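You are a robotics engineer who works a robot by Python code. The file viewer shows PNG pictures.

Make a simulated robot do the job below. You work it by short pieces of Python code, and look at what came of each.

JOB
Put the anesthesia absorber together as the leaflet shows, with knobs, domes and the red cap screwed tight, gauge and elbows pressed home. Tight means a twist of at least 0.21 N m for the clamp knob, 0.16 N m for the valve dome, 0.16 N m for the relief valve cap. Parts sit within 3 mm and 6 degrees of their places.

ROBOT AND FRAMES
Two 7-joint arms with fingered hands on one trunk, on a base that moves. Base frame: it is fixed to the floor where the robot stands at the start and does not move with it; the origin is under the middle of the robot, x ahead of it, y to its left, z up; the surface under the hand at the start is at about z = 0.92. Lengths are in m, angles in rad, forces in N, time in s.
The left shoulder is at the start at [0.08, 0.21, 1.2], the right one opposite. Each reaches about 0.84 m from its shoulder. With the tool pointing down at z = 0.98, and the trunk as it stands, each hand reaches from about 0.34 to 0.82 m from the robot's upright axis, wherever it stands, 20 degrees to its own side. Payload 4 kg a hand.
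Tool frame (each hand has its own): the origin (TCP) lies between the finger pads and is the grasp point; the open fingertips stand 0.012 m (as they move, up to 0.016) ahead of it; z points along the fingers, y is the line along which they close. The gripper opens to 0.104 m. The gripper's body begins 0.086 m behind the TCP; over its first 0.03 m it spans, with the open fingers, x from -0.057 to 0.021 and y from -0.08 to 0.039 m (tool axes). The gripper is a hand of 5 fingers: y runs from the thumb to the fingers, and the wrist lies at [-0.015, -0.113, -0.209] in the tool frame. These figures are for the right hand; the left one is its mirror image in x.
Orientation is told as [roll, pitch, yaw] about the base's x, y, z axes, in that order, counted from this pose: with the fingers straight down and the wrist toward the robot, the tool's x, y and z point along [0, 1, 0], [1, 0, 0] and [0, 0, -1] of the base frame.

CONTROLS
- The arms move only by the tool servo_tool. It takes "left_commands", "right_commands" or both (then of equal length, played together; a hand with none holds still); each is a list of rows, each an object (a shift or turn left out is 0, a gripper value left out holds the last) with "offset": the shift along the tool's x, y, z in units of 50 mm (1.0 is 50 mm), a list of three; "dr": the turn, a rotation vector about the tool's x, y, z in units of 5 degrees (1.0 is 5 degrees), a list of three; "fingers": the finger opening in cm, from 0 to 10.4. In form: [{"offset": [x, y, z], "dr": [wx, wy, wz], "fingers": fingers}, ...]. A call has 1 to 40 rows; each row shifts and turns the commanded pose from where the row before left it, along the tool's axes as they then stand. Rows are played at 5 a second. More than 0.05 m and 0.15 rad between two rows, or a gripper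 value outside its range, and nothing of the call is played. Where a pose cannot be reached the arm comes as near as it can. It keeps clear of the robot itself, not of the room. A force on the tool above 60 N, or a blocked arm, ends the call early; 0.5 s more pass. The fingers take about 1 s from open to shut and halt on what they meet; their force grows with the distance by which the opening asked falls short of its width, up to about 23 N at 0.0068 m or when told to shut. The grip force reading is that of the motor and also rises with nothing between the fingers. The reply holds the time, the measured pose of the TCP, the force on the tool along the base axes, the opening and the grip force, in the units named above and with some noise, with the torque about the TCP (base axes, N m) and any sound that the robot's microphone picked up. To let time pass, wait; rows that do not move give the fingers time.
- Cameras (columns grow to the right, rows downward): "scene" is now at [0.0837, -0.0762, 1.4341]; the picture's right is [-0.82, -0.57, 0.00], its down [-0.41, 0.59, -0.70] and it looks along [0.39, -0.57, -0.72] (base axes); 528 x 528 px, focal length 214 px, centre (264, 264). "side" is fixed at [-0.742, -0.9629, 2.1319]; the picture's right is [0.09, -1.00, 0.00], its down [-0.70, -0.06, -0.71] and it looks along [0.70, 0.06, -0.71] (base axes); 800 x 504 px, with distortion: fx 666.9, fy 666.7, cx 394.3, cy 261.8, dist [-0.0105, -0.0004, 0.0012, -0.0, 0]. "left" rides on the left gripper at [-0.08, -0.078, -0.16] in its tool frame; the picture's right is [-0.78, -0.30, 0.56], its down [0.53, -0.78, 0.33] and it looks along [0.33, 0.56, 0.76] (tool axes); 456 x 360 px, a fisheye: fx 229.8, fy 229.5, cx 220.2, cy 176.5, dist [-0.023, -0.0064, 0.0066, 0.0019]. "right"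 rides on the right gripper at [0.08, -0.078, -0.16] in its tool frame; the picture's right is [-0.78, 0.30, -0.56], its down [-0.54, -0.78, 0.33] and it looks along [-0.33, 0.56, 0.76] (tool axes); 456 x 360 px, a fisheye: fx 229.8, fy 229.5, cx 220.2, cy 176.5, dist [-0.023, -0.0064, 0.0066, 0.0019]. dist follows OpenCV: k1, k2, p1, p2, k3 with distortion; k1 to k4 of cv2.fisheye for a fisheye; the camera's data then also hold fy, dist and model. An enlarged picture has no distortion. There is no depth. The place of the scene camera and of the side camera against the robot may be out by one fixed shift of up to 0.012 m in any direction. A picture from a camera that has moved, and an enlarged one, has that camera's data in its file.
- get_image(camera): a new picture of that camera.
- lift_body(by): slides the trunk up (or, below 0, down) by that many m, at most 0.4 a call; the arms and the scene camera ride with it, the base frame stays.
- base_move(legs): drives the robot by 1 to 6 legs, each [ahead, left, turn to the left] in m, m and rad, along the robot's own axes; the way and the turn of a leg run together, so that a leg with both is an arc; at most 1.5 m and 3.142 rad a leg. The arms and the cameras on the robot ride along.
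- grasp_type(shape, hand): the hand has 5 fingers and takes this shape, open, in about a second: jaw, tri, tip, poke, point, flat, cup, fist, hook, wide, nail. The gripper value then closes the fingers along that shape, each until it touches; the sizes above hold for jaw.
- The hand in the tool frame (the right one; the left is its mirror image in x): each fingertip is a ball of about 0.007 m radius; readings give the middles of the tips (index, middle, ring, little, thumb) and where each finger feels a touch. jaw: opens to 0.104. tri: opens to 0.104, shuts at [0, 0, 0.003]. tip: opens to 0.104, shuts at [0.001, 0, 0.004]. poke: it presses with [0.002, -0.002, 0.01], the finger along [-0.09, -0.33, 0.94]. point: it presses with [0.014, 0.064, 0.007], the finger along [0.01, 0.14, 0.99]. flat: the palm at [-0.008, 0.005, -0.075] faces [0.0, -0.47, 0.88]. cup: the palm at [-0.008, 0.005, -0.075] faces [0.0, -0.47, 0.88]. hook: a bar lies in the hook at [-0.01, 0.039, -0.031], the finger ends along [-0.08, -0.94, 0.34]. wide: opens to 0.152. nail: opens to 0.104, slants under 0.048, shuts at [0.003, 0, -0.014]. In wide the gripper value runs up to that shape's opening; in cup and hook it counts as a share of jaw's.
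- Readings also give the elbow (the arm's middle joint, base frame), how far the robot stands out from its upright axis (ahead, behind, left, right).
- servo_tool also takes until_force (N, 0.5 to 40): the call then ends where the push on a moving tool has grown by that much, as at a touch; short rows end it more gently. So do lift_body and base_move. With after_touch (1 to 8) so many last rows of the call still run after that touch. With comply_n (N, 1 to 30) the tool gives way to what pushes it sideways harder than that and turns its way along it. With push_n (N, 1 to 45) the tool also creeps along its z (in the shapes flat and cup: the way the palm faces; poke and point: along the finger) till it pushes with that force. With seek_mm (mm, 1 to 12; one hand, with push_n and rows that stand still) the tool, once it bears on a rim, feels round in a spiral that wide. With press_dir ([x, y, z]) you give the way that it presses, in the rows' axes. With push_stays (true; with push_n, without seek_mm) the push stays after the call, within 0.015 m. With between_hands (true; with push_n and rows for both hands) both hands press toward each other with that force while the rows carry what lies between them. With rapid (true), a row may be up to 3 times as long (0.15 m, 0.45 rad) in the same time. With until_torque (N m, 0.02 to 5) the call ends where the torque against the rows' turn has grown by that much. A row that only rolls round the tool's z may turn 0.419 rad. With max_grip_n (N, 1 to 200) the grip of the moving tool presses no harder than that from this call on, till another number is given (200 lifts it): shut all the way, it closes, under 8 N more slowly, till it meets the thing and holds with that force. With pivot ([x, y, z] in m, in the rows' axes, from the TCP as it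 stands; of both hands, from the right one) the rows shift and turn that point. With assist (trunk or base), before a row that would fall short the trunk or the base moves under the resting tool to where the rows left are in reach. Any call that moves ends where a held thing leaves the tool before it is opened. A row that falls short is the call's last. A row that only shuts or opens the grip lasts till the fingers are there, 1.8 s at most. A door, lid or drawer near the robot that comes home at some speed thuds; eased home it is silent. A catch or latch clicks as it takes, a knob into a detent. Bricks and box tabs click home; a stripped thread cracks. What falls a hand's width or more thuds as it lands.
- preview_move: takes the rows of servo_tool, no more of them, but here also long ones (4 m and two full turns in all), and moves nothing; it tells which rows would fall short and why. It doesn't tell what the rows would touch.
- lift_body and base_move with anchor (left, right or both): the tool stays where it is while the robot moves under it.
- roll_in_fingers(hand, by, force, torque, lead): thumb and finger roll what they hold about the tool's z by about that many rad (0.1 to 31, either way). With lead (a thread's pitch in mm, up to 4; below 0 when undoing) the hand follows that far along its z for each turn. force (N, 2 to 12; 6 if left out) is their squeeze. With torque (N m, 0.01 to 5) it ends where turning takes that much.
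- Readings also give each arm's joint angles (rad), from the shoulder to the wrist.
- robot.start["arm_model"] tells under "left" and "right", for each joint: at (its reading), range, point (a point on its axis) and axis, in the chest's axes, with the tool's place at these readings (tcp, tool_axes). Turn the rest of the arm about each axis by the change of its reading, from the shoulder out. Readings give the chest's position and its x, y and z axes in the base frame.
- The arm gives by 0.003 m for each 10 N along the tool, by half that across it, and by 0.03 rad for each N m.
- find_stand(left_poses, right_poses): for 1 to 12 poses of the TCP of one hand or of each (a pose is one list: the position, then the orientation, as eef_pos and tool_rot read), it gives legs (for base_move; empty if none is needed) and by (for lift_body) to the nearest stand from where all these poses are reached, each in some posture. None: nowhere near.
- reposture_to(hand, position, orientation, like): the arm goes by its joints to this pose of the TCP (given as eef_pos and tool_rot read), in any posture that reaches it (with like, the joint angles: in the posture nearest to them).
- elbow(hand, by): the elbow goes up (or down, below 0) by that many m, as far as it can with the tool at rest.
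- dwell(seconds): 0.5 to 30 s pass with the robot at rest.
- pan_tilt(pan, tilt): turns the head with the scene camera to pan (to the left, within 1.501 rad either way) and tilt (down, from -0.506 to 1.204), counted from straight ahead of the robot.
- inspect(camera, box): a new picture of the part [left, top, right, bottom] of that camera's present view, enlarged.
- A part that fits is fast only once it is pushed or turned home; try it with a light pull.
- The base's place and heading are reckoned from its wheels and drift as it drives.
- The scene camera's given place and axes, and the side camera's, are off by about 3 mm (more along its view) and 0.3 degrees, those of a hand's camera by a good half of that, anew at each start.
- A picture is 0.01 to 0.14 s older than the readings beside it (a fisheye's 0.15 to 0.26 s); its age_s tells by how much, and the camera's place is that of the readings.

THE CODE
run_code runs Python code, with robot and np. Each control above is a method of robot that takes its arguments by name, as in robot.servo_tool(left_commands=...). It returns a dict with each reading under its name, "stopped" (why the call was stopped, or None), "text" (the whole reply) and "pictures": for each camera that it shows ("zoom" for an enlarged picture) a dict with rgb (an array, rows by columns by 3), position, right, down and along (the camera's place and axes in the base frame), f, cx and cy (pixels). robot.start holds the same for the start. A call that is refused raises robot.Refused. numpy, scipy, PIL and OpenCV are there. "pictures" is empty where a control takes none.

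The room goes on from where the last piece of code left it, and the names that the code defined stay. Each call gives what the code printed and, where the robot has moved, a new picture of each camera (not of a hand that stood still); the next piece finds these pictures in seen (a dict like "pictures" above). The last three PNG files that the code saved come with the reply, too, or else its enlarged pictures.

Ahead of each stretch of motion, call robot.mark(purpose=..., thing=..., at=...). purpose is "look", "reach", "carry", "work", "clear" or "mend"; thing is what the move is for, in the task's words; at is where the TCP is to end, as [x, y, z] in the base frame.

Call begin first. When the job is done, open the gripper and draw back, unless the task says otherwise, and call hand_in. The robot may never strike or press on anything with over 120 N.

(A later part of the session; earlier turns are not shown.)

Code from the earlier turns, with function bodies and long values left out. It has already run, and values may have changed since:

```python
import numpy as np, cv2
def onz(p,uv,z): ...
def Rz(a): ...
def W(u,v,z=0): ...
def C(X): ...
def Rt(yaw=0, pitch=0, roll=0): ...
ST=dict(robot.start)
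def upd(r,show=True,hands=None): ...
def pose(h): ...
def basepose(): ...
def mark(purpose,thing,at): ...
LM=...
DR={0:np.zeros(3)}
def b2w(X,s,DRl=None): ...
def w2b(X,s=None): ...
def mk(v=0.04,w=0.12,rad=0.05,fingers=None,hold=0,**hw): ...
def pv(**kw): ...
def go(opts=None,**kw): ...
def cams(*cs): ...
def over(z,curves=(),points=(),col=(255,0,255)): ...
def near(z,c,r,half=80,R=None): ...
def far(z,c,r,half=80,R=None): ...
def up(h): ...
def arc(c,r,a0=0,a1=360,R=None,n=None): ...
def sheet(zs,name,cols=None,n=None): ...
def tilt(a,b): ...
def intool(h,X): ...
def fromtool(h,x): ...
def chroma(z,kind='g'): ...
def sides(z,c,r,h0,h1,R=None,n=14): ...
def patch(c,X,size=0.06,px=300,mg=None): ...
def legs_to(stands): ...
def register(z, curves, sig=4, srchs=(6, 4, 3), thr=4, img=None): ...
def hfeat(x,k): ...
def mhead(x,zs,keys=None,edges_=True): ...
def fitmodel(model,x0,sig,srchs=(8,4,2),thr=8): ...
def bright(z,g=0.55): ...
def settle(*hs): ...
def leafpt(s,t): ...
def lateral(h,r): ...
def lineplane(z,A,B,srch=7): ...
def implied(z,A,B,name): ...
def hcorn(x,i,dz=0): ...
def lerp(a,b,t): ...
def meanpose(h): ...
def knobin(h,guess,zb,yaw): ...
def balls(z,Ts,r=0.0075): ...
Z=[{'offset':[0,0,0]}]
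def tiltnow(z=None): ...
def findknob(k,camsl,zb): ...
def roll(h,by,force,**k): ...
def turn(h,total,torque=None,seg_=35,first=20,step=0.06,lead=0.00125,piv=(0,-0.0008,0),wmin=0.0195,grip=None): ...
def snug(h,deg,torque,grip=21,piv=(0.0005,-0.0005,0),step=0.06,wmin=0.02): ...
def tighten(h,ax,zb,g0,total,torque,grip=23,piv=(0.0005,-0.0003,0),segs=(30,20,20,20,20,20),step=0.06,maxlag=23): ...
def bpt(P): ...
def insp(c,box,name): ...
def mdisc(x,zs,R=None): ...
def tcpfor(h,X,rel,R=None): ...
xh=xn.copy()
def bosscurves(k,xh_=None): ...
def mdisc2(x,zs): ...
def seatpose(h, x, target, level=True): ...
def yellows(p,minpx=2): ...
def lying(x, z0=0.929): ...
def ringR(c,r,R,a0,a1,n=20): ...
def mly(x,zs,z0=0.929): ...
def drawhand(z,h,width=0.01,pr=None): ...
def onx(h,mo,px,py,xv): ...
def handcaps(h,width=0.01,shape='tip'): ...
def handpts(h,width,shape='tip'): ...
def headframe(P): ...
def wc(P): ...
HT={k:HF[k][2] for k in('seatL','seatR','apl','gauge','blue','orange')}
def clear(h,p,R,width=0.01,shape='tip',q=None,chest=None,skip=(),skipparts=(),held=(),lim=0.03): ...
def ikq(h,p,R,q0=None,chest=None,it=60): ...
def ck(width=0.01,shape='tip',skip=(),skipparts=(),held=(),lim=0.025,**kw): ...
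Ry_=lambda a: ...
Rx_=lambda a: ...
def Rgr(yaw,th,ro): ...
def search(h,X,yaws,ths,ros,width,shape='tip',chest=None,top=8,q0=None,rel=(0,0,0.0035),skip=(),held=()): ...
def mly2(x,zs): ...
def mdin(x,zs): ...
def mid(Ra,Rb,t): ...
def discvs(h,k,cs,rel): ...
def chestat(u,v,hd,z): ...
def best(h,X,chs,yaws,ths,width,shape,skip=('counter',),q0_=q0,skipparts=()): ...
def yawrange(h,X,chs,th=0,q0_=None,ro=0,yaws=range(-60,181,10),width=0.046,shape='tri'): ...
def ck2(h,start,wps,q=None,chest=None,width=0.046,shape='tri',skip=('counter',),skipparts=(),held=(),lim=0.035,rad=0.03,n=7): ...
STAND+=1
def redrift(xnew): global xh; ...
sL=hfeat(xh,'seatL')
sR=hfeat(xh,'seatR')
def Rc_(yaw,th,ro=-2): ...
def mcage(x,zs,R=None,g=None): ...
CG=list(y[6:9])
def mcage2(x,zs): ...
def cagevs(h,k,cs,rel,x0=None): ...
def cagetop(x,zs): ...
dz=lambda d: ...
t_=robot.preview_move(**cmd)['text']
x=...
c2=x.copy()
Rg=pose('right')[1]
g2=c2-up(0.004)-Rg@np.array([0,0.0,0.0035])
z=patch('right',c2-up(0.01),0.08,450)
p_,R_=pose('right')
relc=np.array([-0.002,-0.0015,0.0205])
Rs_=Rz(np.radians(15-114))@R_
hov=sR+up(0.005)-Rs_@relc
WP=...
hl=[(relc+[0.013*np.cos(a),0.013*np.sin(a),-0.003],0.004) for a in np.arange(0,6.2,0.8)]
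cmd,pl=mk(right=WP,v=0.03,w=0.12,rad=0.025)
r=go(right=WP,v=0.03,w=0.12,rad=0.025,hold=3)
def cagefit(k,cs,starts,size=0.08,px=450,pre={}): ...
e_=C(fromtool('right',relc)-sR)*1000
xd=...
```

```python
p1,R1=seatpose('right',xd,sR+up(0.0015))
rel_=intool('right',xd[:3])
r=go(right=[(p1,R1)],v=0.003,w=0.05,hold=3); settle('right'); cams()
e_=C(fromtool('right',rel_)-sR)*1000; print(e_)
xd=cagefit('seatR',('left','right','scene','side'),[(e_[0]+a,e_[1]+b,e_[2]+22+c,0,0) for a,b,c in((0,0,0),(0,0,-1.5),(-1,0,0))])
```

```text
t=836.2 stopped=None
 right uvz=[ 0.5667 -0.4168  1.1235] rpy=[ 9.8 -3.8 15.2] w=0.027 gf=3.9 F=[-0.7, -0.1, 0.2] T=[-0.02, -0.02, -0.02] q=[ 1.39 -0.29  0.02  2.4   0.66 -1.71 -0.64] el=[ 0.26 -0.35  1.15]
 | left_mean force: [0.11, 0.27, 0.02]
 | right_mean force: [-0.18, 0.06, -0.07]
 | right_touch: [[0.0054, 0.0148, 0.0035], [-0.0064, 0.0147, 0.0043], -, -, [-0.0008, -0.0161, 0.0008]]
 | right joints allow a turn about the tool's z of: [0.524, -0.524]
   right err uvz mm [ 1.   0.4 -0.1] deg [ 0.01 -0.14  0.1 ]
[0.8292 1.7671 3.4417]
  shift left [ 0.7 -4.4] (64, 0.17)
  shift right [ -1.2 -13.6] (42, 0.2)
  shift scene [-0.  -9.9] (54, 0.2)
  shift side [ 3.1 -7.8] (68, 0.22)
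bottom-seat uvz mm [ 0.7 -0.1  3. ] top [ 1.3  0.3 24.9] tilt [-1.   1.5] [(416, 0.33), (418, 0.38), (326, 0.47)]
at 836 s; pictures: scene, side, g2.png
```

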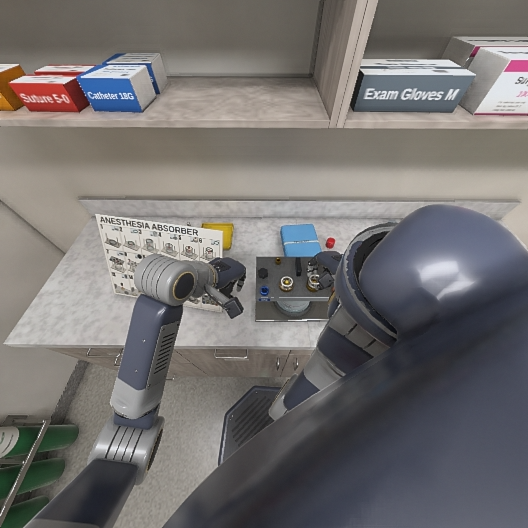

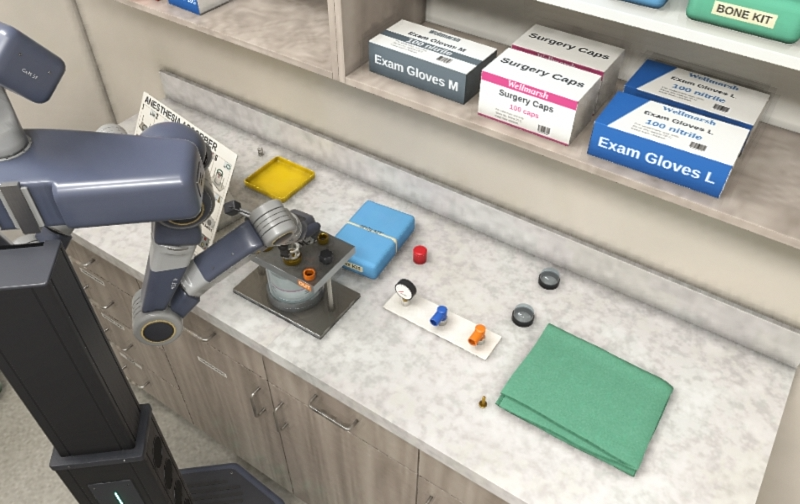

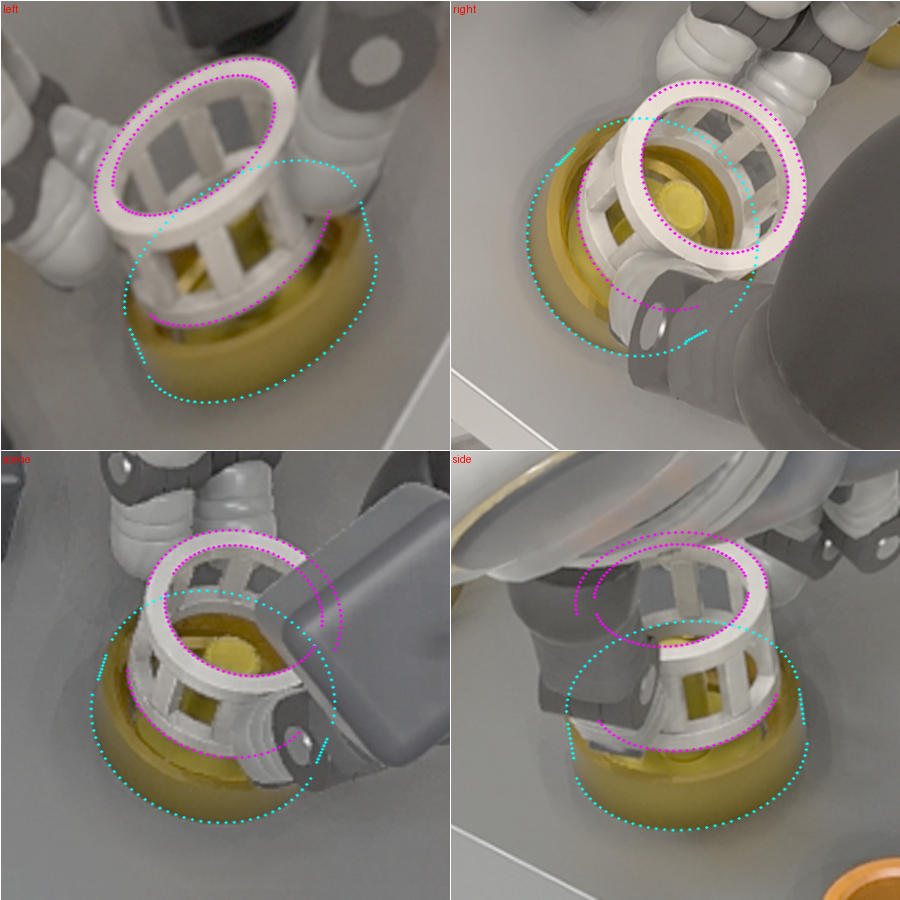

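```python
p_,R_=pose('right'); dz=lambda d:[float(a) for a in R_.T@up(d)/0.05]
mark('carry','white cage',p_-up(0.007))
r=robot.servo_tool(right_commands=[{'offset':dz(-0.0018)}]*4+Z*2,until_force=3); upd(r,hands=['right'])
mark('clear','white cage',p_)
r=robot.servo_tool(right_commands=[{'offset':dz(0.0),'fingers':4.2},{'offset':dz(0.001)},{'offset':dz(0.002)},{'offset':dz(0.008)},{'offset':dz(0.016)},{'offset':dz(0.012)}]+Z*2); upd(r,hands=['right'])
settle('right'); cams()
xd2=cagefit('seatR',('left','right','scene','side'),[(0,0,14,0,0),(0,0,18,0,0),(0,0,16,0,0)])
```

```text
t=837.9 stopped=None
 right uvz=[ 0.5654 -0.4153  1.1166] rpy=[ 9.8 -3.8 15.2] w=0.0234 gf=3.8 F=[-0.4, 0.0, -1.1] T=[-0.01, -0.02, 0.04] q=[ 1.39 -0.32  0.02  2.39  0.66 -1.67 -0.66] el=[ 0.251 -0.346  1.151]
 | left_mean force: [0.32, -0.14, -0.1]
 | right_mean force: [-0.26, -0.25, 0.26]
 | right_touch: [[0.0072, 0.0148, 0.0023], [-0.0056, 0.0138, 0.0082], -, -, [-0.002, -0.017, 0.0052]]
 | right joints allow a turn about the tool's z of: [1.571, -0.524]
t=840.3 stopped=None
 right uvz=[ 0.5665 -0.4159  1.1557] rpy=[ 9.8 -3.7 15.2] w=0.0414 gf=0.1 F=[-0.2, -0.4, 0.3] T=[0.0, -0.05, -0.02] q=[ 1.38 -0.17  0.03  2.47  0.69 -1.85 -0.52] el=[ 0.289 -0.371  1.136]
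 | left_mean force: [0.02, -0.02, 0.02]
 | right_mean force: [-0.54, 0.3, 0.01]
 | right joints allow a turn about the tool's z of: [0.175, -0.349]
  shift left [ 1.8 -3.5] (82, 0.24)
  shift right [ 1.  -4.7] (65, 0.25)
  shift scene [ -0.2 -10. ] (70, 0.23)
  shift side [ 2.7 -8.3] (84, 0.43)
bottom-seat uvz mm [ 0.4  0.4 -7.7] top [ 0.6  0.4 14.3] tilt [0.  0.5] [(482, 0.27), (481, 0.32), (376, 0.45)]
at 840 s; pictures: scene, right, side, g2.png
```

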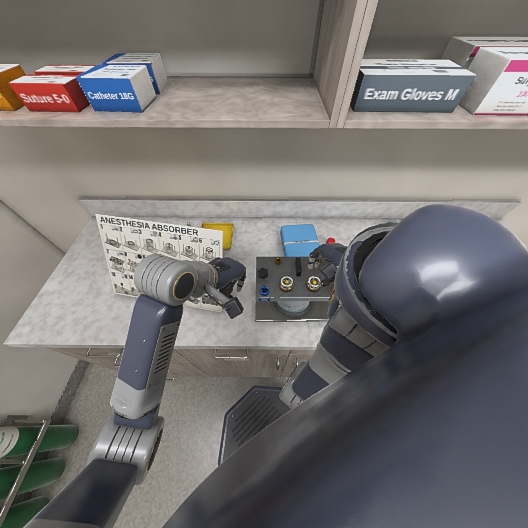

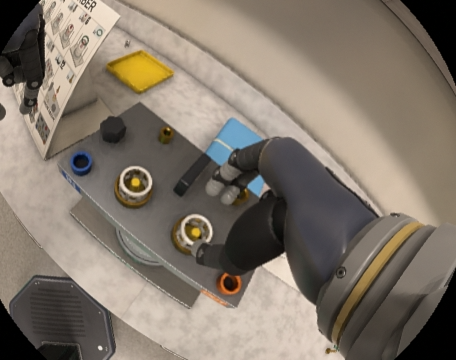

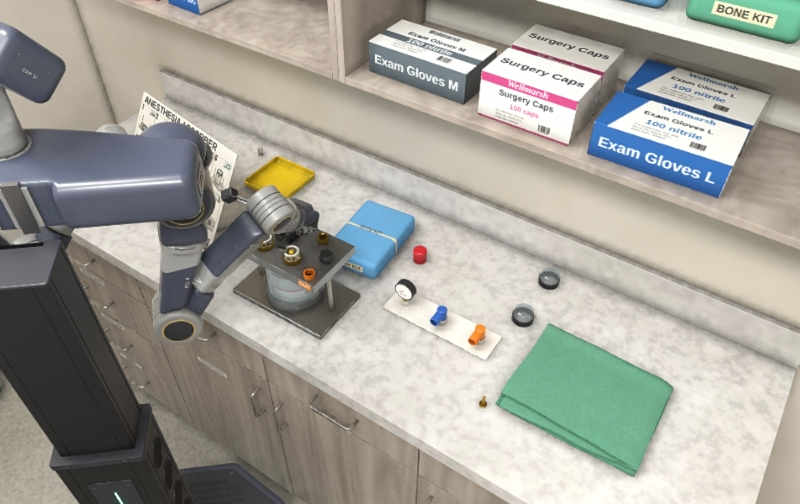

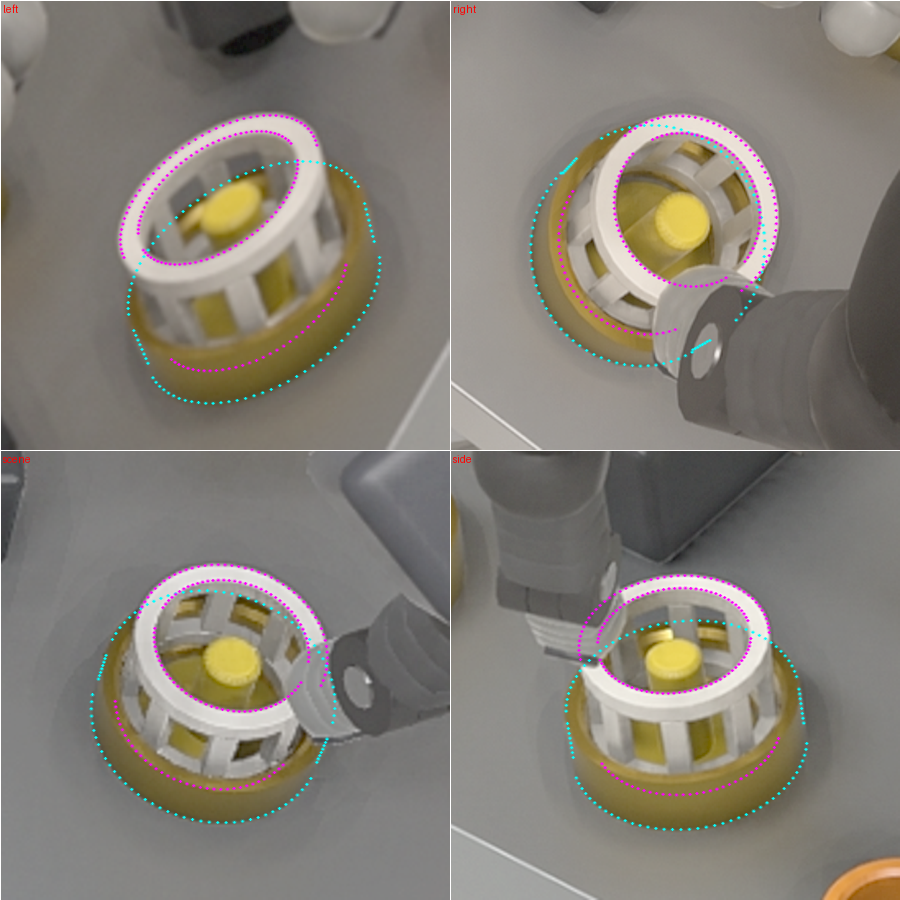

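```python
HT['seatR']=0.027
d1=w2b(W(0.835,-0.877,0.919)); d2=w2b(W(0.975,-0.88,0.919)); pop=w2b(W(0.573,-0.912,0.919)); red=w2b(LM['red'])
zs=[patch('side',d1+up(0.015),0.09,500),patch('side',d2+up(0.015),0.09,500),patch('side',pop+up(0.015),0.06,500)]
md=sheet(zs+[over(z,[arc(X,0.027),arc(X+up(0.012),0.027),arc(X+up(0.03),0.021)]) for z,X in zip(zs,(d1,d2))],'g2.png',3,500)
```

```text
at 840 s; pictures: g2.png
```

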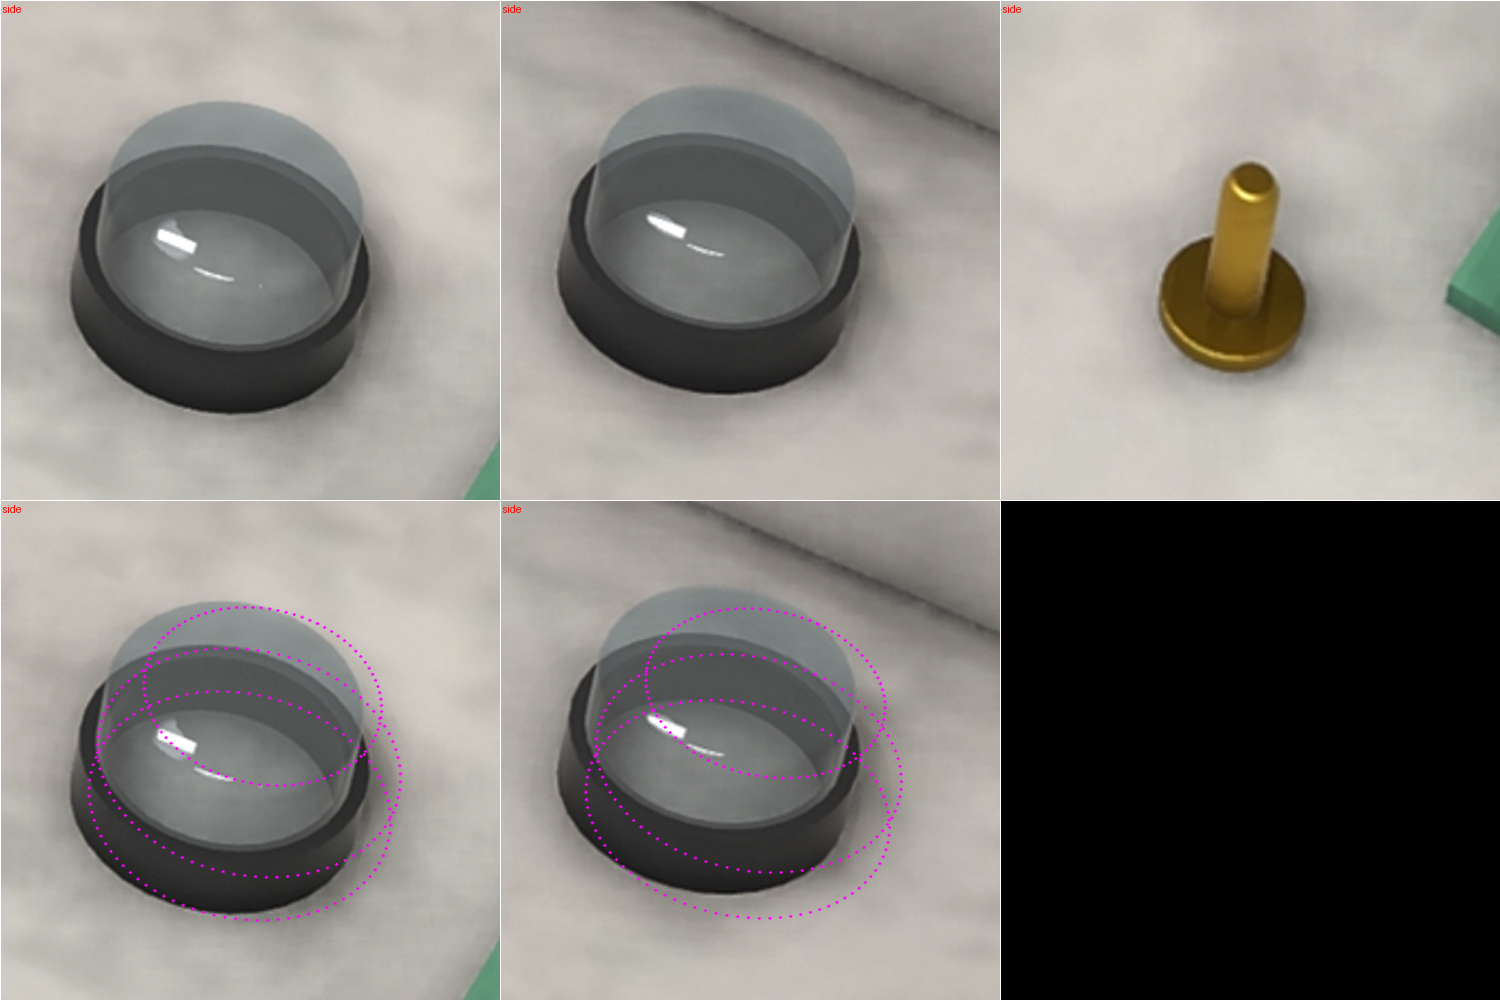

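```python
DG=[0.0257,0.0145,0.0232]
def mdome(x,zs,R=None,g=None):
    ro,h,rg=DG if g is None else g; n=np.array([0,0,1.]) if R is None else R[:,2]; o=[]
    for z in zs: o+=[(z,near(z,x,ro,80,R)),(z,far(z,x+n*h,ro,100,R)),(z,near(z,x+n*h,rg,70,R))]+[(z,P) for P in sides(z,x,ro,0.002,h-0.002,R,n=8)]
    return o
y0=np.r_[onz(zs[0],(225,247),0.9335)-up(0.0145),onz(zs[1],(215,231),0.9335)-up(0.0145),DG]
y,q=fitmodel(lambda y:mdome(y[:3],[zs[0]],g=y[6:])+mdome(y[3:6],[zs[1]],g=y[6:]),y0,[0.004,0.004,0.0001]*2+[0.002,0.003,0.002],srchs=(10,6,3,2),thr=5)
print(C(y[:3]),C(y[3:6]),y[6:],q); DG=list(y[6:]); d1,d2=y[:3].copy(),y[3:6].copy(); LM['d1']=b2w(d1,STAND); LM['d2']=b2w(d2,STAND)
PG=[0.0088,0.0025,0.0035,0.024]
def mpop(x,zs,R=None,g=None):
    ro,t,rs,H=PG if g is None else g; n=np.array([0,0,1.]) if R is None else R[:,2]; o=[]
    for z in zs: o+=[(z,near(z,x,ro,80,R)),(z,far(z,x+n*t,ro,100,R)),(z,far(z,x+n*H,rs*0.85,60,R))]+[(z,P) for P in sides(z,x,rs,0.007,H-0.003,R,n=12)]
    return o
y0=np.r_[onz(zs[2],(232,297),0.9215)-up(0.0025),PG]
y,q=fitmodel(lambda y:mpop(y[:3],[zs[2]],g=y[3:]),y0,[0.004,0.004,0.0001,0.001,0.001,0.001,0.004],srchs=(12,6,3,2),thr=5); print(C(y[:3]),y[3:],q); PG=list(y[3:]); pop=y[:3].copy(); LM['pop']=b2w(pop,STAND)
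def prof_(X,H,rho): return [arc(X+up(H-rho+rho*np.sin(a)),DG[2]-rho+rho*np.cos(a),n=70) for a in np.radians([0,25,45,65])]
sheet([over(z,[P for _,P in mdome(X,[z])]) for z,X in zip(zs,(d1,d2))]+[over(zs[2],[P for _,P in mpop(pop,[zs[2]])])]+[over(zs[0],prof_(d1,H,rho)) for H,rho in((0.030,0.008),(0.033,0.012),(0.037,0.02))],'g2.png',3,500);
```

```text
[ 0.85   -0.8597  0.919 ] [ 0.993  -0.8561  0.919 ] [0.0258 0.014  0.0229] (280, 0.05)
[ 0.5922 -0.9029  0.919 ] [0.0087 0.0028 0.0035 0.027 ] (134, 0.03)
at 840 s; pictures: g2.png
```

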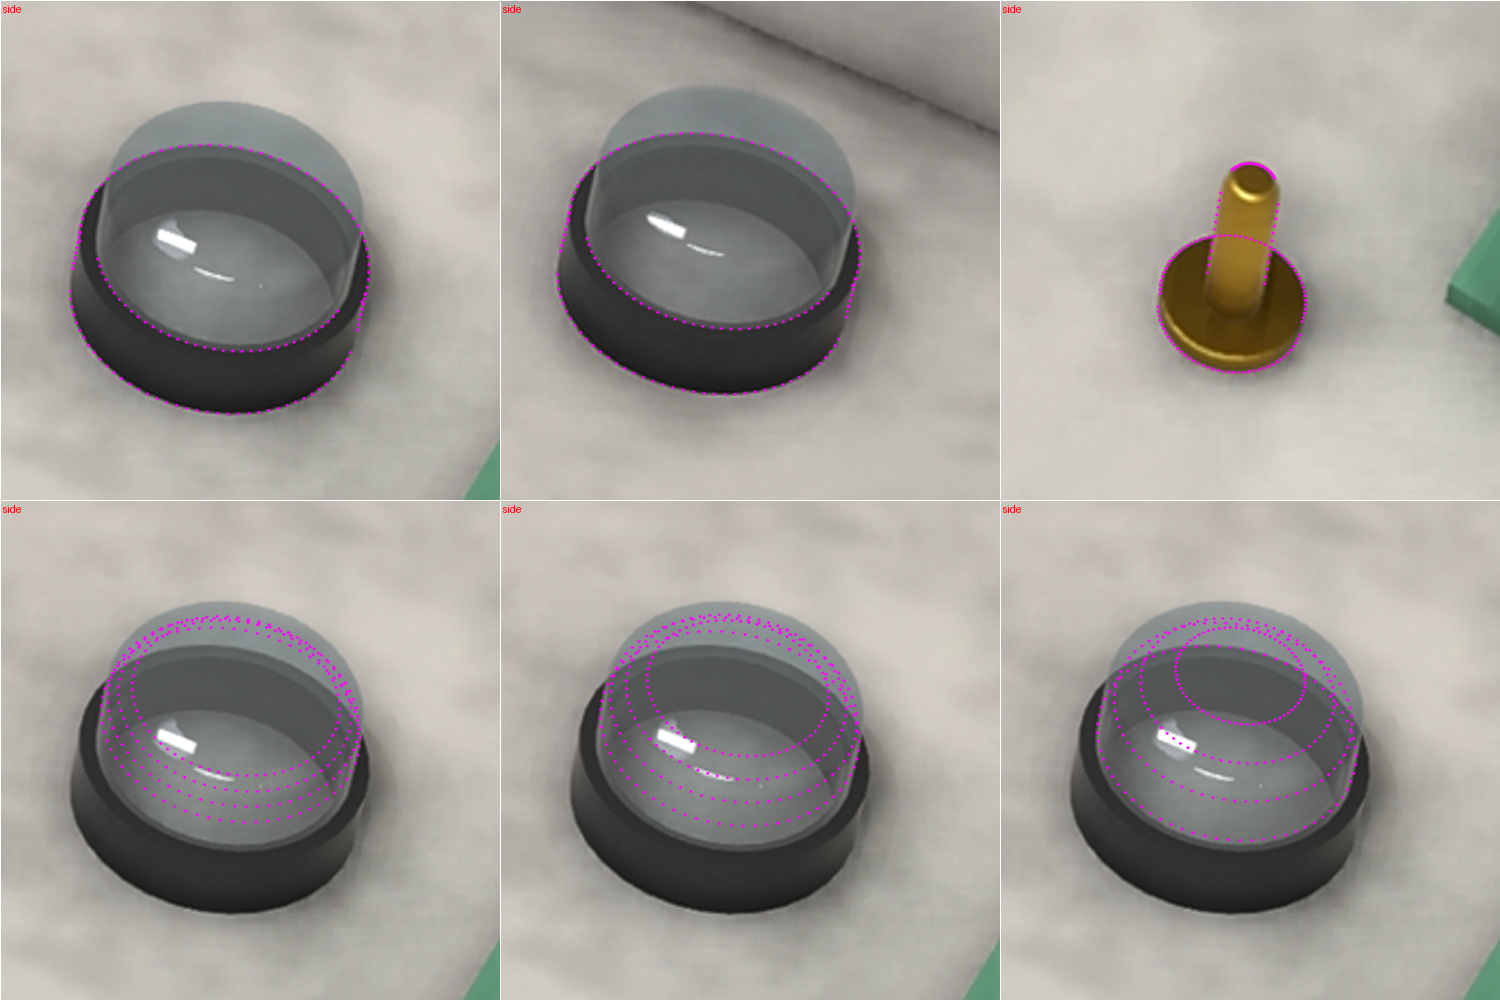

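```python
aplp=hfeat(xh,'apl')
def sweep(h,X,chs,y0,q0_,th=0,ro=0,lim6=-1.97):
    # continuous yaw range around y0
    R=Rt(y0)@Rx_(ro)@Ry_(th); q,e=ikq(h,X,R,q0_,chs,it=80)
    if e>0.001: return None
    out=[]
    for s in(-1,1):
        qq=q.copy(); y=y0
        while abs(y-y0)<170:
            q1,e=ikq(h,X,Rt(y+s*10)@Rx_(ro)@Ry_(th),qq,chs,it=30)
            if e>0.0005 or q1[5]<lim6 or q1[3]<0.2 or q1[3]>2.53 or abs(q1[0])>1.85: break
            qq=q1;y+=s*10
        out.append(y)
    return out,q.round(2).tolist()
qA=np.array([0.6,0.4,-0.5,1.5,0.4,-1.4,-0.3]); qB=np.array([1.3,0.6,-0.2,0.8,0.3,-0.8,-0.6])
for st in[(0.14,-0.70,55),(0.14,-0.78,55),(0.14,-0.78,70),(0.14,-0.86,70),(0.14,-0.72,40)]:
  for z in(1.33,1.38,1.43):
    chs=chestat(*st,z); print(st,z)
    print('    ',[(nm,(lambda a:a and a[0])(sweep('right',X,chs,y0,qq))) for nm,X,y0,qq in(('sL',sL+up(0.02),60,qA),('sLhi',sL+up(0.055),60,qA),('sR',sR+up(0.02),60,qA),('apl',aplp+up(0.03),50,qA),('d1',d1+up(0.025),-10,qB),('d2',d2+up(0.025),-10,qB),('pop',pop+up(0.025),-40,qB))])
```

```text
(0.14, -0.7, 55) 1.33
     [('sL', [40, 150]), ('sLhi', [50, 140]), ('sR', [50, 120]), ('apl', [30, 110]), ('d1', [-130, 90]), ('d2', [-60, 20]), ('pop', [-100, 40])]
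(0.14, -0.7, 55) 1.38
     [('sL', [20, 170]), ('sLhi', [30, 160]), ('sR', [30, 140]), ('apl', [10, 130]), ('d1', [-120, 80]), ('d2', [-40, 10]), ('pop', [-120, 50])]
(0.14, -0.7, 55) 1.43
     [('sL', [0, 180]), ('sLhi', [10, 170]), ('sR', [10, 150]), ('apl', [-10, 150]), ('d1', [-110, 70]), ('d2', [-10, -10]), ('pop', [-130, 70])]
(0.14, -0.78, 55) 1.33
     [('sL', [10, 170]), ('sLhi', [20, 170]), ('sR', [30, 150]), ('apl', [20, 140]), ('d1', [-130, 110]), ('d2', [-50, 30]), ('pop', [-90, 50])]
(0.14, -0.78, 55) 1.38
     [('sL', [0, 170]), ('sLhi', [10, 170]), ('sR', [20, 170]), ('apl', [0, 160]), ('d1', [-120, 100]), ('d2', [-40, 20]), ('pop', [-100, 60])]
(0.14, -0.78, 55) 1.43
     [('sL', [-50, 170]), ('sLhi', [-10, 170]), ('sR', [0, 180]), ('apl', [-20, 180]), ('d1', [-110, 80]), ('d2', [-20, 0]), ('pop', [-110, 130])]
(0.14, -0.78, 70) 1.33
     [('sL', [30, 150]), ('sLhi', [40, 140]), ('sR', [50, 120]), ('apl', [30, 110]), ('d1', [-140, 100]), ('d2', [-60, 30]), ('pop', [-100, 40])]
(0.14, -0.78, 70) 1.38
     [('sL', [10, 170]), ('sLhi', [30, 160]), ('sR', [20, 140]), ('apl', [10, 130]), ('d1', [-130, 90]), ('d2', [-50, 20]), ('pop', [-110, 50])]
(0.14, -0.78, 70) 1.43
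     [('sL', [0, 190]), ('sLhi', [10, 170]), ('sR', [10, 160]), ('apl', [-10, 150]), ('d1', [-110, 80]), ('d2', [-30, 0]), ('pop', [-80, 130])]
(0.14, -0.86, 70) 1.33
     [('sL', [0, 160]), ('sLhi', [10, 160]), ('sR', [30, 150]), ('apl', [10, 150]), ('d1', [-130, 120]), ('d2', [-60, 40]), ('pop', [-80, 90])]
(0.14, -0.86, 70) 1.38
     [('sL', [-20, 160]), ('sLhi', [0, 160]), ('sR', [10, 170]), ('apl', [0, 170]), ('d1', [-120, 100]), ('d2', [-40, 30]), ('pop', [-100, 130])]
(0.14, -0.86, 70) 1.43
     [('sL', [-40, 160]), ('sLhi', [-40, 160]), ('sR', [0, 190]), ('apl', [-20, 170]), ('d1', [-110, 90]), ('d2', [-30, 10]), ('pop', [-110, 130])]
(0.14, -0.72, 40) 1.33
     [('sL', [10, 170]), ('sLhi', [20, 170]), ('sR', [30, 160]), ('apl', [10, 150]), ('d1', [-120, 100]), ('d2', [-40, 20]), ('pop', [-90, 50])]
(0.14, -0.72, 40) 1.38
     [('sL', [-10, 170]), ('sLhi', [10, 170]), ('sR', [10, 170]), ('apl', [0, 160]), ('d1', [-110, 90]), ('d2', [-20, 0]), ('pop', [-100, 70])]
(0.14, -0.72, 40) 1.43
     [('sL', [-50, 160]), ('sLhi', [-10, 170]), ('sR', [0, 190]), ('apl', [-20, 170]), ('d1', [-100, 70]), ('d2', None), ('pop', [-110, 80])]
at 840 s; pictures: none, as the robot has not moved
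```

```python
print('splash foot',C(onz(zs[1],(250,32),0.919)),C(onz(zs[1],(495,133),0.919)))
tgt=C(b2w(W(0.138,-0.80,0),STAND)); hdw=58+np.degrees(DR[STAND][2]); print(tgt,hdw)
legs=legs_to([(tgt[0],tgt[1],hdw)]); print(legs)
chs=chestat(0.138,-0.80,58,1.43); Lp=(W(0.405,-0.205,1.19),Rt(-10))
q,e=ikq('left',*Lp,None); q,e=ikq('left',*Lp,q,chs,it=150); print(q.round(2),e)
pv(left=[Lp]);
```

```text
splash foot [ 1.0579 -0.8339  0.919 ] [ 1.0602 -0.8823  0.919 ]
[ 0.1221 -0.7974  0.    ] 56.71038792376705
[[-0.37792379249805796, -0.30448664574442375, 0.2582909661567112]]
[ 0.05  1.11 -0.19  0.82  0.74 -1.59 -0.98] 5.913694012916901e-07
6 rows: every row is in reach
left fingertips at the last pose, as now bent (base frame): [[0.263, -0.387, 1.186], [0.255, -0.367, 1.238], [0.263, -0.353, 1.246], [0.269, -0.344, 1.251], [0.24, -0.366, 1.187]]
at 840 s; pictures: scene, side
```

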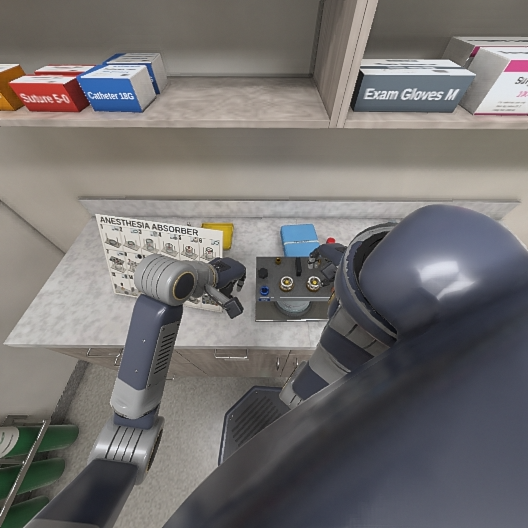

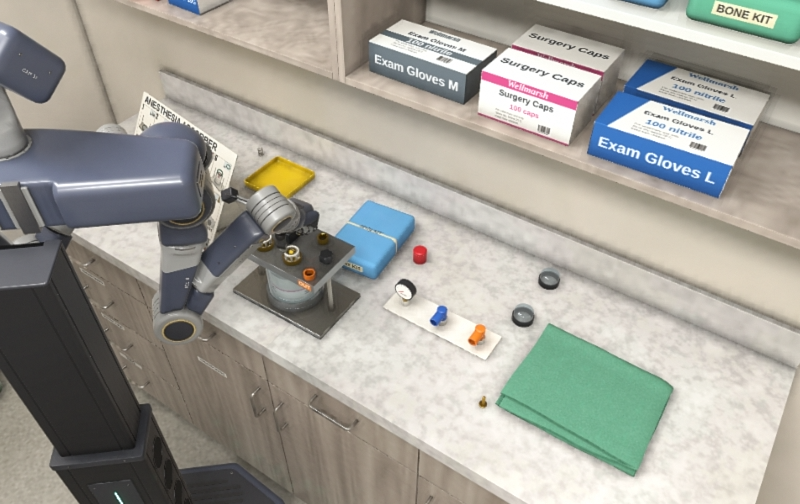

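```python
legs=legs_to([(0.128,-0.80,56.7)]); print(legs)
mark('clear','left hand out of the way of the domes',Lp[0])
r=go(left=[Lp])
mark('reach','clear dome',d1+up(0.05))
r=robot.base_move(legs=legs,anchor='left'); upd(r)
r=robot.lift_body(by=-0.04); upd(r)
r=robot.pan_tilt(pan=-0.45,tilt=0.95); upd(r,show=False)
STAND+=1; DR[STAND]=DR[STAND-1].copy(); print(basepose())
settle('left','right'); cams()
zc=patch('scene',xh[:3],0.32,520); zd=patch('side',xh[:3],0.32,520); zl=patch('left',xh[:3],0.25,520); zr=patch('right',xh[:3],0.32,520)
sheet([over(z,[P for _,P in mhead(xh,[z])]) for z in(zc,zd,zl,zr)],'g2.png',2,520);
```

```text
[[-0.37601803091888086, -0.31077281444705945, 0.25810966268453006]]
t=841.8 stopped=None
 left uvz=[ 0.4049 -0.2053  1.1897] rpy=[  0.1  -0.2 -10. ] w=0.0153 gf=0.0 F=[-0.8, 0.5, 0.1] T=[-0.02, 0.0, -0.02] q=[-0.54  0.43 -0.55  2.16  0.11 -1.87  0.26] el=[ 0.162 -0.071  1.148]
 | left joints allow a turn about the tool's z of: [3.84, -0.349]
   left err uvz mm [-0.1 -0.3 -0.3] deg [ 0.02 -0.24  0.03]
t=852.5 stopped=None
 left uvz=[ 0.401  -0.2096  1.1898] rpy=[ 0.   0.  -9.9] w=0.0153 gf=0.0 F=[-0.5, -0.4, 0.5] T=[-0.01, 0.01, 0.01] q=[ 0.05  1.11 -0.16  0.83  0.72 -1.6  -1.  ] el=[ 0.124 -0.398  1.278]
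 right uvz=[ 0.5774 -0.7946  1.1557] rpy=[ 9.8 -3.9 30.3] w=0.0414 gf=0.1 F=[0.2, -0.1, -0.1] T=[-0.02, 0.01, -0.02] q=[ 1.38 -0.17  0.04  2.47  0.69 -1.86 -0.52] el=[ 0.295 -0.821  1.139]
t=853.6 stopped=None
 left uvz=[ 0.4022 -0.2098  1.1483] rpy=[ 0.  -0.1 -9.9] w=0.0153 gf=0.0 F=[-0.6, -0.1, -0.3] T=[-0.02, 0.01, 0.01] q=[ 0.05  1.11 -0.16  0.83  0.72 -1.6  -1.  ] el=[ 0.124 -0.397  1.239]
 right uvz=[ 0.5774 -0.7946  1.1157] rpy=[ 9.8 -3.9 30.3] w=0.0414 gf=0.0 F=[-0.2, -0.3, 0.0] T=[0.03, -0.01, 0.0] q=[ 1.39 -0.17  0.02  2.47  0.69 -1.86 -0.52] el=[ 0.299 -0.822  1.099]
(array([ 0.1423, -0.8086]), np.float64(58.097920426265475), 1.3896)
at 855 s; pictures: scene, right, left, side, g2.png
```

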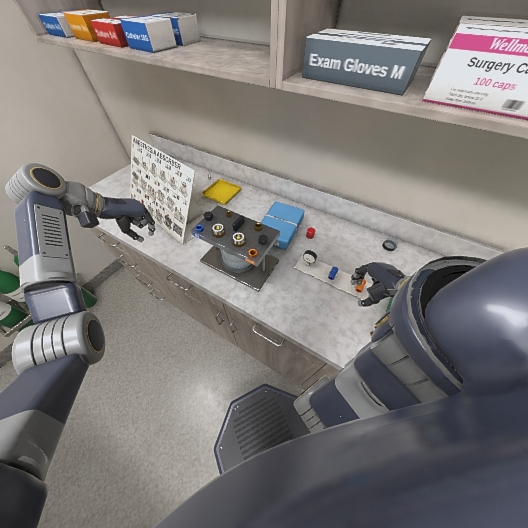

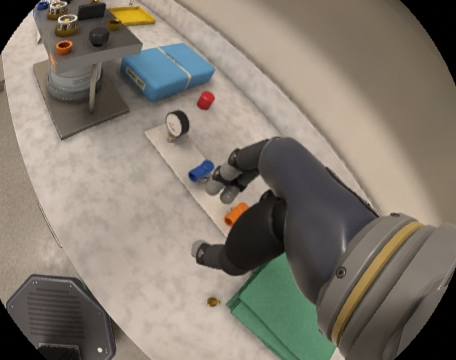

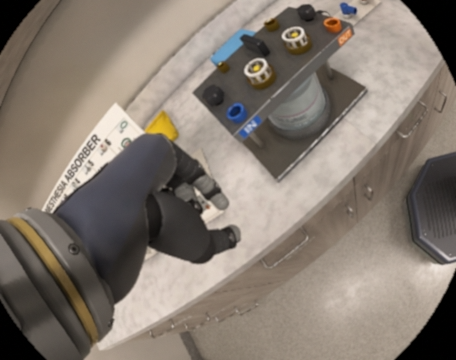

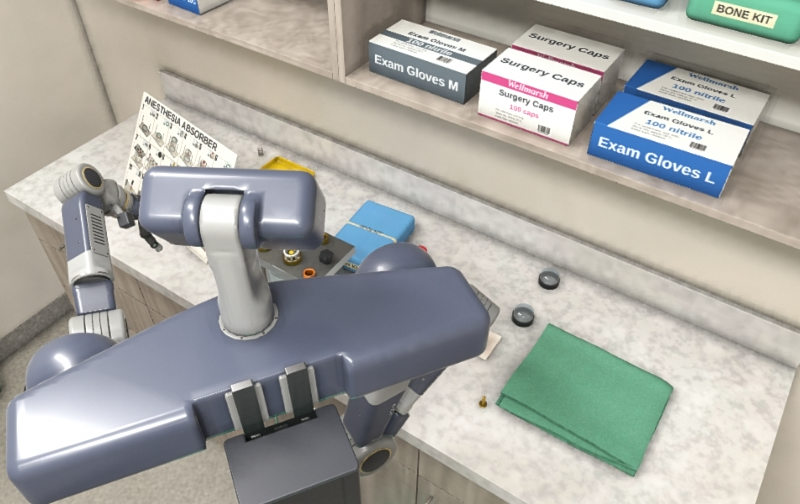

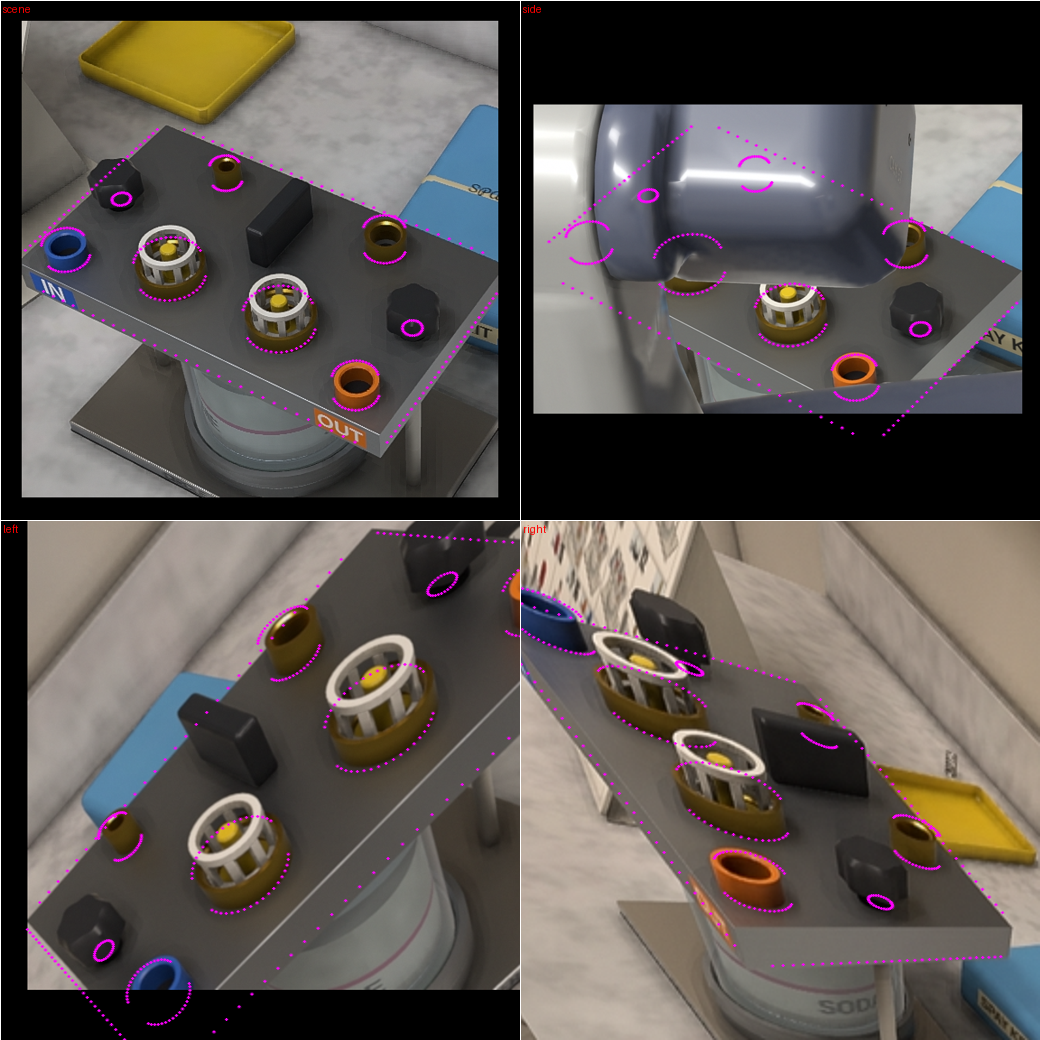

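```python
ks=['apl','gauge','blue','orange']
x,q=fitmodel(lambda x:mhead(x,[zc,zl],keys=ks),xh,[0.004,0.004,0.0002,0.0002,0.0002,0.003],srchs=(7,4,2)); print(q); redrift(x)
sL=hfeat(xh,'seatL'); sR=hfeat(xh,'seatR'); d1=w2b(LM['d1']); d2=w2b(LM['d2']); print(C(d1),C(d2))
Rg=Rt(15); gd=d1+up(0.025)
WP=[(W(0.78,-0.85,1.06),Rt(20)),(gd+up(0.06),Rg),(gd+up(0.028),Rg)]
ck2('right',pose('right'),WP+[(gd,Rg)],width=0.062)
mark('reach','clear dome',gd)
r=go(right=WP,v=0.035,fingers=6.2,hold=3); settle('right'); cams()
def fitdome(c,X,srchs=(14,8,4,2),size=0.10):
    z=patch(c,X+up(0.015),size,450); x,q=fitmodel(lambda x:mdome(x,[z]),X,[0.004,0.004,0.0002],srchs=srchs,thr=5); print(c,C(x),(C(x-X)*1000).round(1),q); return x,over(z,[P for _,P in mdome(x,[z])])
xa,za=fitdome('right',d1); xb,zb_=fitdome('side',d1); print(intool('right',xa)); print(ST['right_fingertips'])
sheet([za,zb_],'g2.png',2,450);
```

```text
(417, 0.65)
DR [ -7.5429  -2.0679 -20.5658] head [ 0.5993 -0.3781  1.0885] 2.160945660843835
[ 0.8479 -0.8625  0.919 ] [ 0.9909 -0.8592  0.919 ]
right ikerr 0.0000 q [ 1.24  0.37 -0.1   1.31  0.3  -1.09 -0.44] q6min -1.87 q4 1.31..2.46 q7min -0.50 [(('board', 'tips'), (0.0323, 0.96))]
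t=857.9 stopped=None
 right uvz=[ 0.848  -0.8657  0.97  ] rpy=[ 0.2  0.  14.8] w=0.0604 gf=0.0 F=[0.1, -0.6, -0.6] T=[0.0, -0.03, -0.02] q=[ 1.2   0.38 -0.04  1.38  0.28 -1.17 -0.44] el=[ 0.452 -0.868  1.102]
 | left_mean force: [-0.3, 0.06, 0.23]
 | right_mean force: [-0.06, 0.09, 0.15]
 | right joints allow a turn about the tool's z of: [2.618, -1.745]
   right err uvz mm [ 0.1 -3.2 -2. ] deg [ 0.17  0.04 -0.22]
right [ 0.8506 -0.863   0.9189] [ 2.7 -0.6 -0.1] (134, 0.28)
side [ 0.848  -0.8623  0.919 ] [ 0.1  0.2 -0. ] (84, 0.08)
[0.002  0.0024 0.0516]
[[0.0092, 0.038, 0.0047], [-0.0083, 0.0382, 0.0039], [-0.0249, -0.0067, -0.0559], [-0.0359, -0.0094, -0.0612], [0.0002, -0.0388, 0.0034]]
at 858 s; pictures: scene, right, side, g2.png
```

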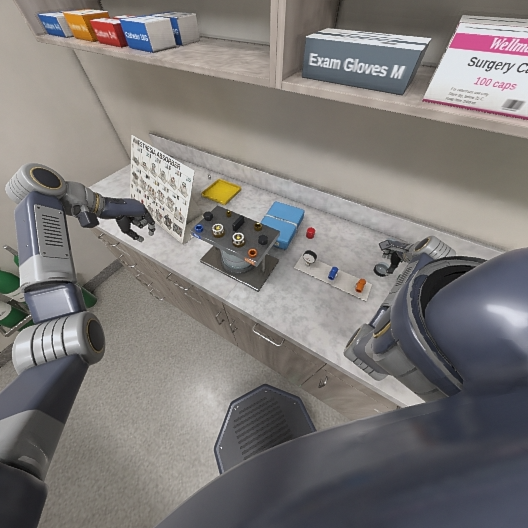

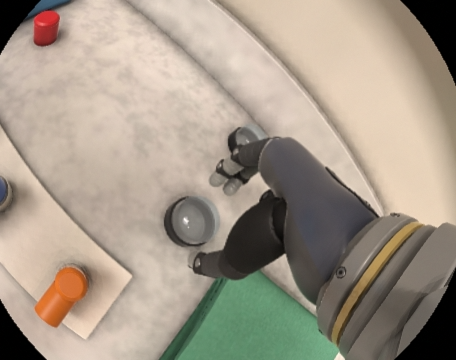

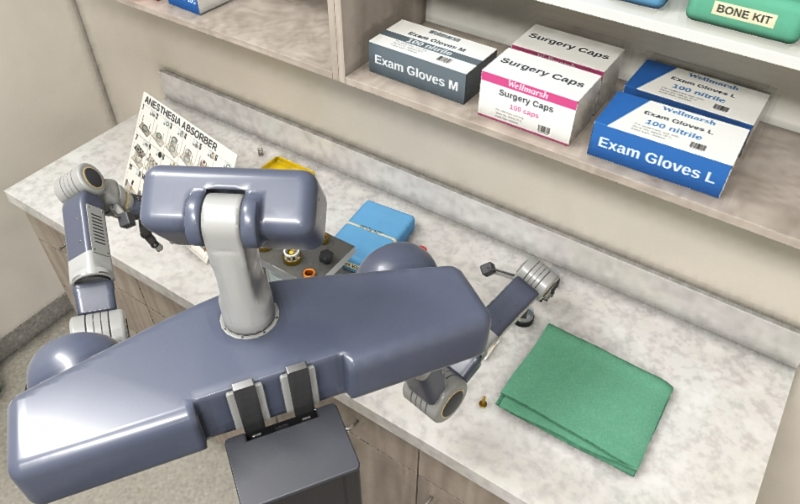

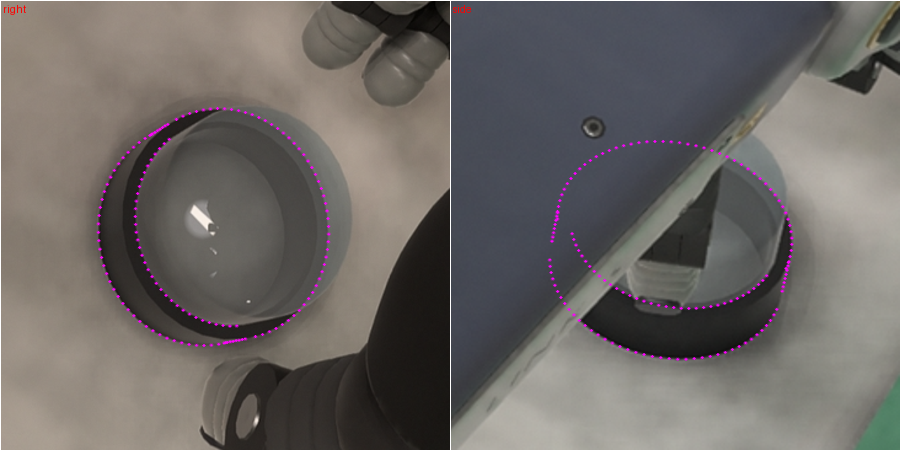

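```python
z=patch('right',xa+up(0.015),0.10,450); xf,q=fitmodel(lambda x:mdome(x,[z]),xa,[0.004,0.004,0.004],srchs=(4,3,2),thr=5); print(C(xf),q)
Rg=Rt(15); gd=(xa+xf)/2+up(0.0255)
r=go({'until_force':4},right=[(gd+up(0.012),Rg),(gd,Rg)],v=0.007,rad=0.01,hold=2); settle('right'); print(intool('right',xa))
r=robot.servo_tool(right_commands=[{'fingers':0.0}],max_grip_n=8); upd(r,hands=['right']); settle('right'); print(ST['right_fingertips']); cams()
xa2,za=fitdome('right',xa); print(intool('right',xa2))
sheet([bright(za),bright(patch('scene',xa+up(0.02),0.11,450)),bright(patch('side',xa+up(0.02),0.11,450))],'g2.png',3,450);
```

```text
[ 0.851  -0.8632  0.918 ] (138, 0.23)
t=860.1 stopped=None
 right uvz=[ 0.8491 -0.862   0.9414] rpy=[ 0.3 -0.1 14.8] w=0.0604 gf=0.0 F=[0.8, -0.3, 1.0] T=[0.01, 0.0, 0.0] q=[ 1.23  0.36 -0.08  1.31  0.3  -1.08 -0.44] el=[ 0.448 -0.873  1.101]
 | left_mean force: [0.03, -0.27, 0.07]
 | right_mean force: [-0.04, 0.02, -0.06]
 | right joints allow a turn about the tool's z of: [2.443, -1.571]
   right err uvz mm [-1.7  1.2 -2.5] deg [ 0.31 -0.04 -0.22]
[-0.0013  0.0001  0.0243]
t=861.4 stopped=None
 right uvz=[ 0.8492 -0.8619  0.9417] rpy=[ 0.2 -0.1 14.8] w=0.0419 gf=6.0 F=[0.5, -0.1, 0.0] T=[0.04, 0.01, -0.01] q=[ 1.23  0.36 -0.08  1.31  0.3  -1.08 -0.44] el=[ 0.448 -0.873  1.101]
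 | left_mean force: [-0.12, 0.02, 0.11]
 | right_mean force: [0.13, -0.02, 0.14]
 | right_touch: [[0.0065, 0.0221, 0.0052], [-0.0066, 0.0237, 0.0058], -, -, [-0.0003, -0.0236, 0.0042]]
 | right joints allow a turn about the tool's z of: [2.443, -1.571]
[[0.0089, 0.0267, 0.0039], [-0.0089, 0.027, 0.0024], [-0.0249, -0.0067, -0.0559], [-0.0354, -0.0084, -0.0622], [0.0004, -0.0289, 0.0031]]
right [ 0.8484 -0.8627  0.9188] [-2.2  0.3 -0. ] (115, 0.26)
[-0.0002 -0.0018  0.0247]
at 861 s; pictures: scene, right, side, g2.png
```

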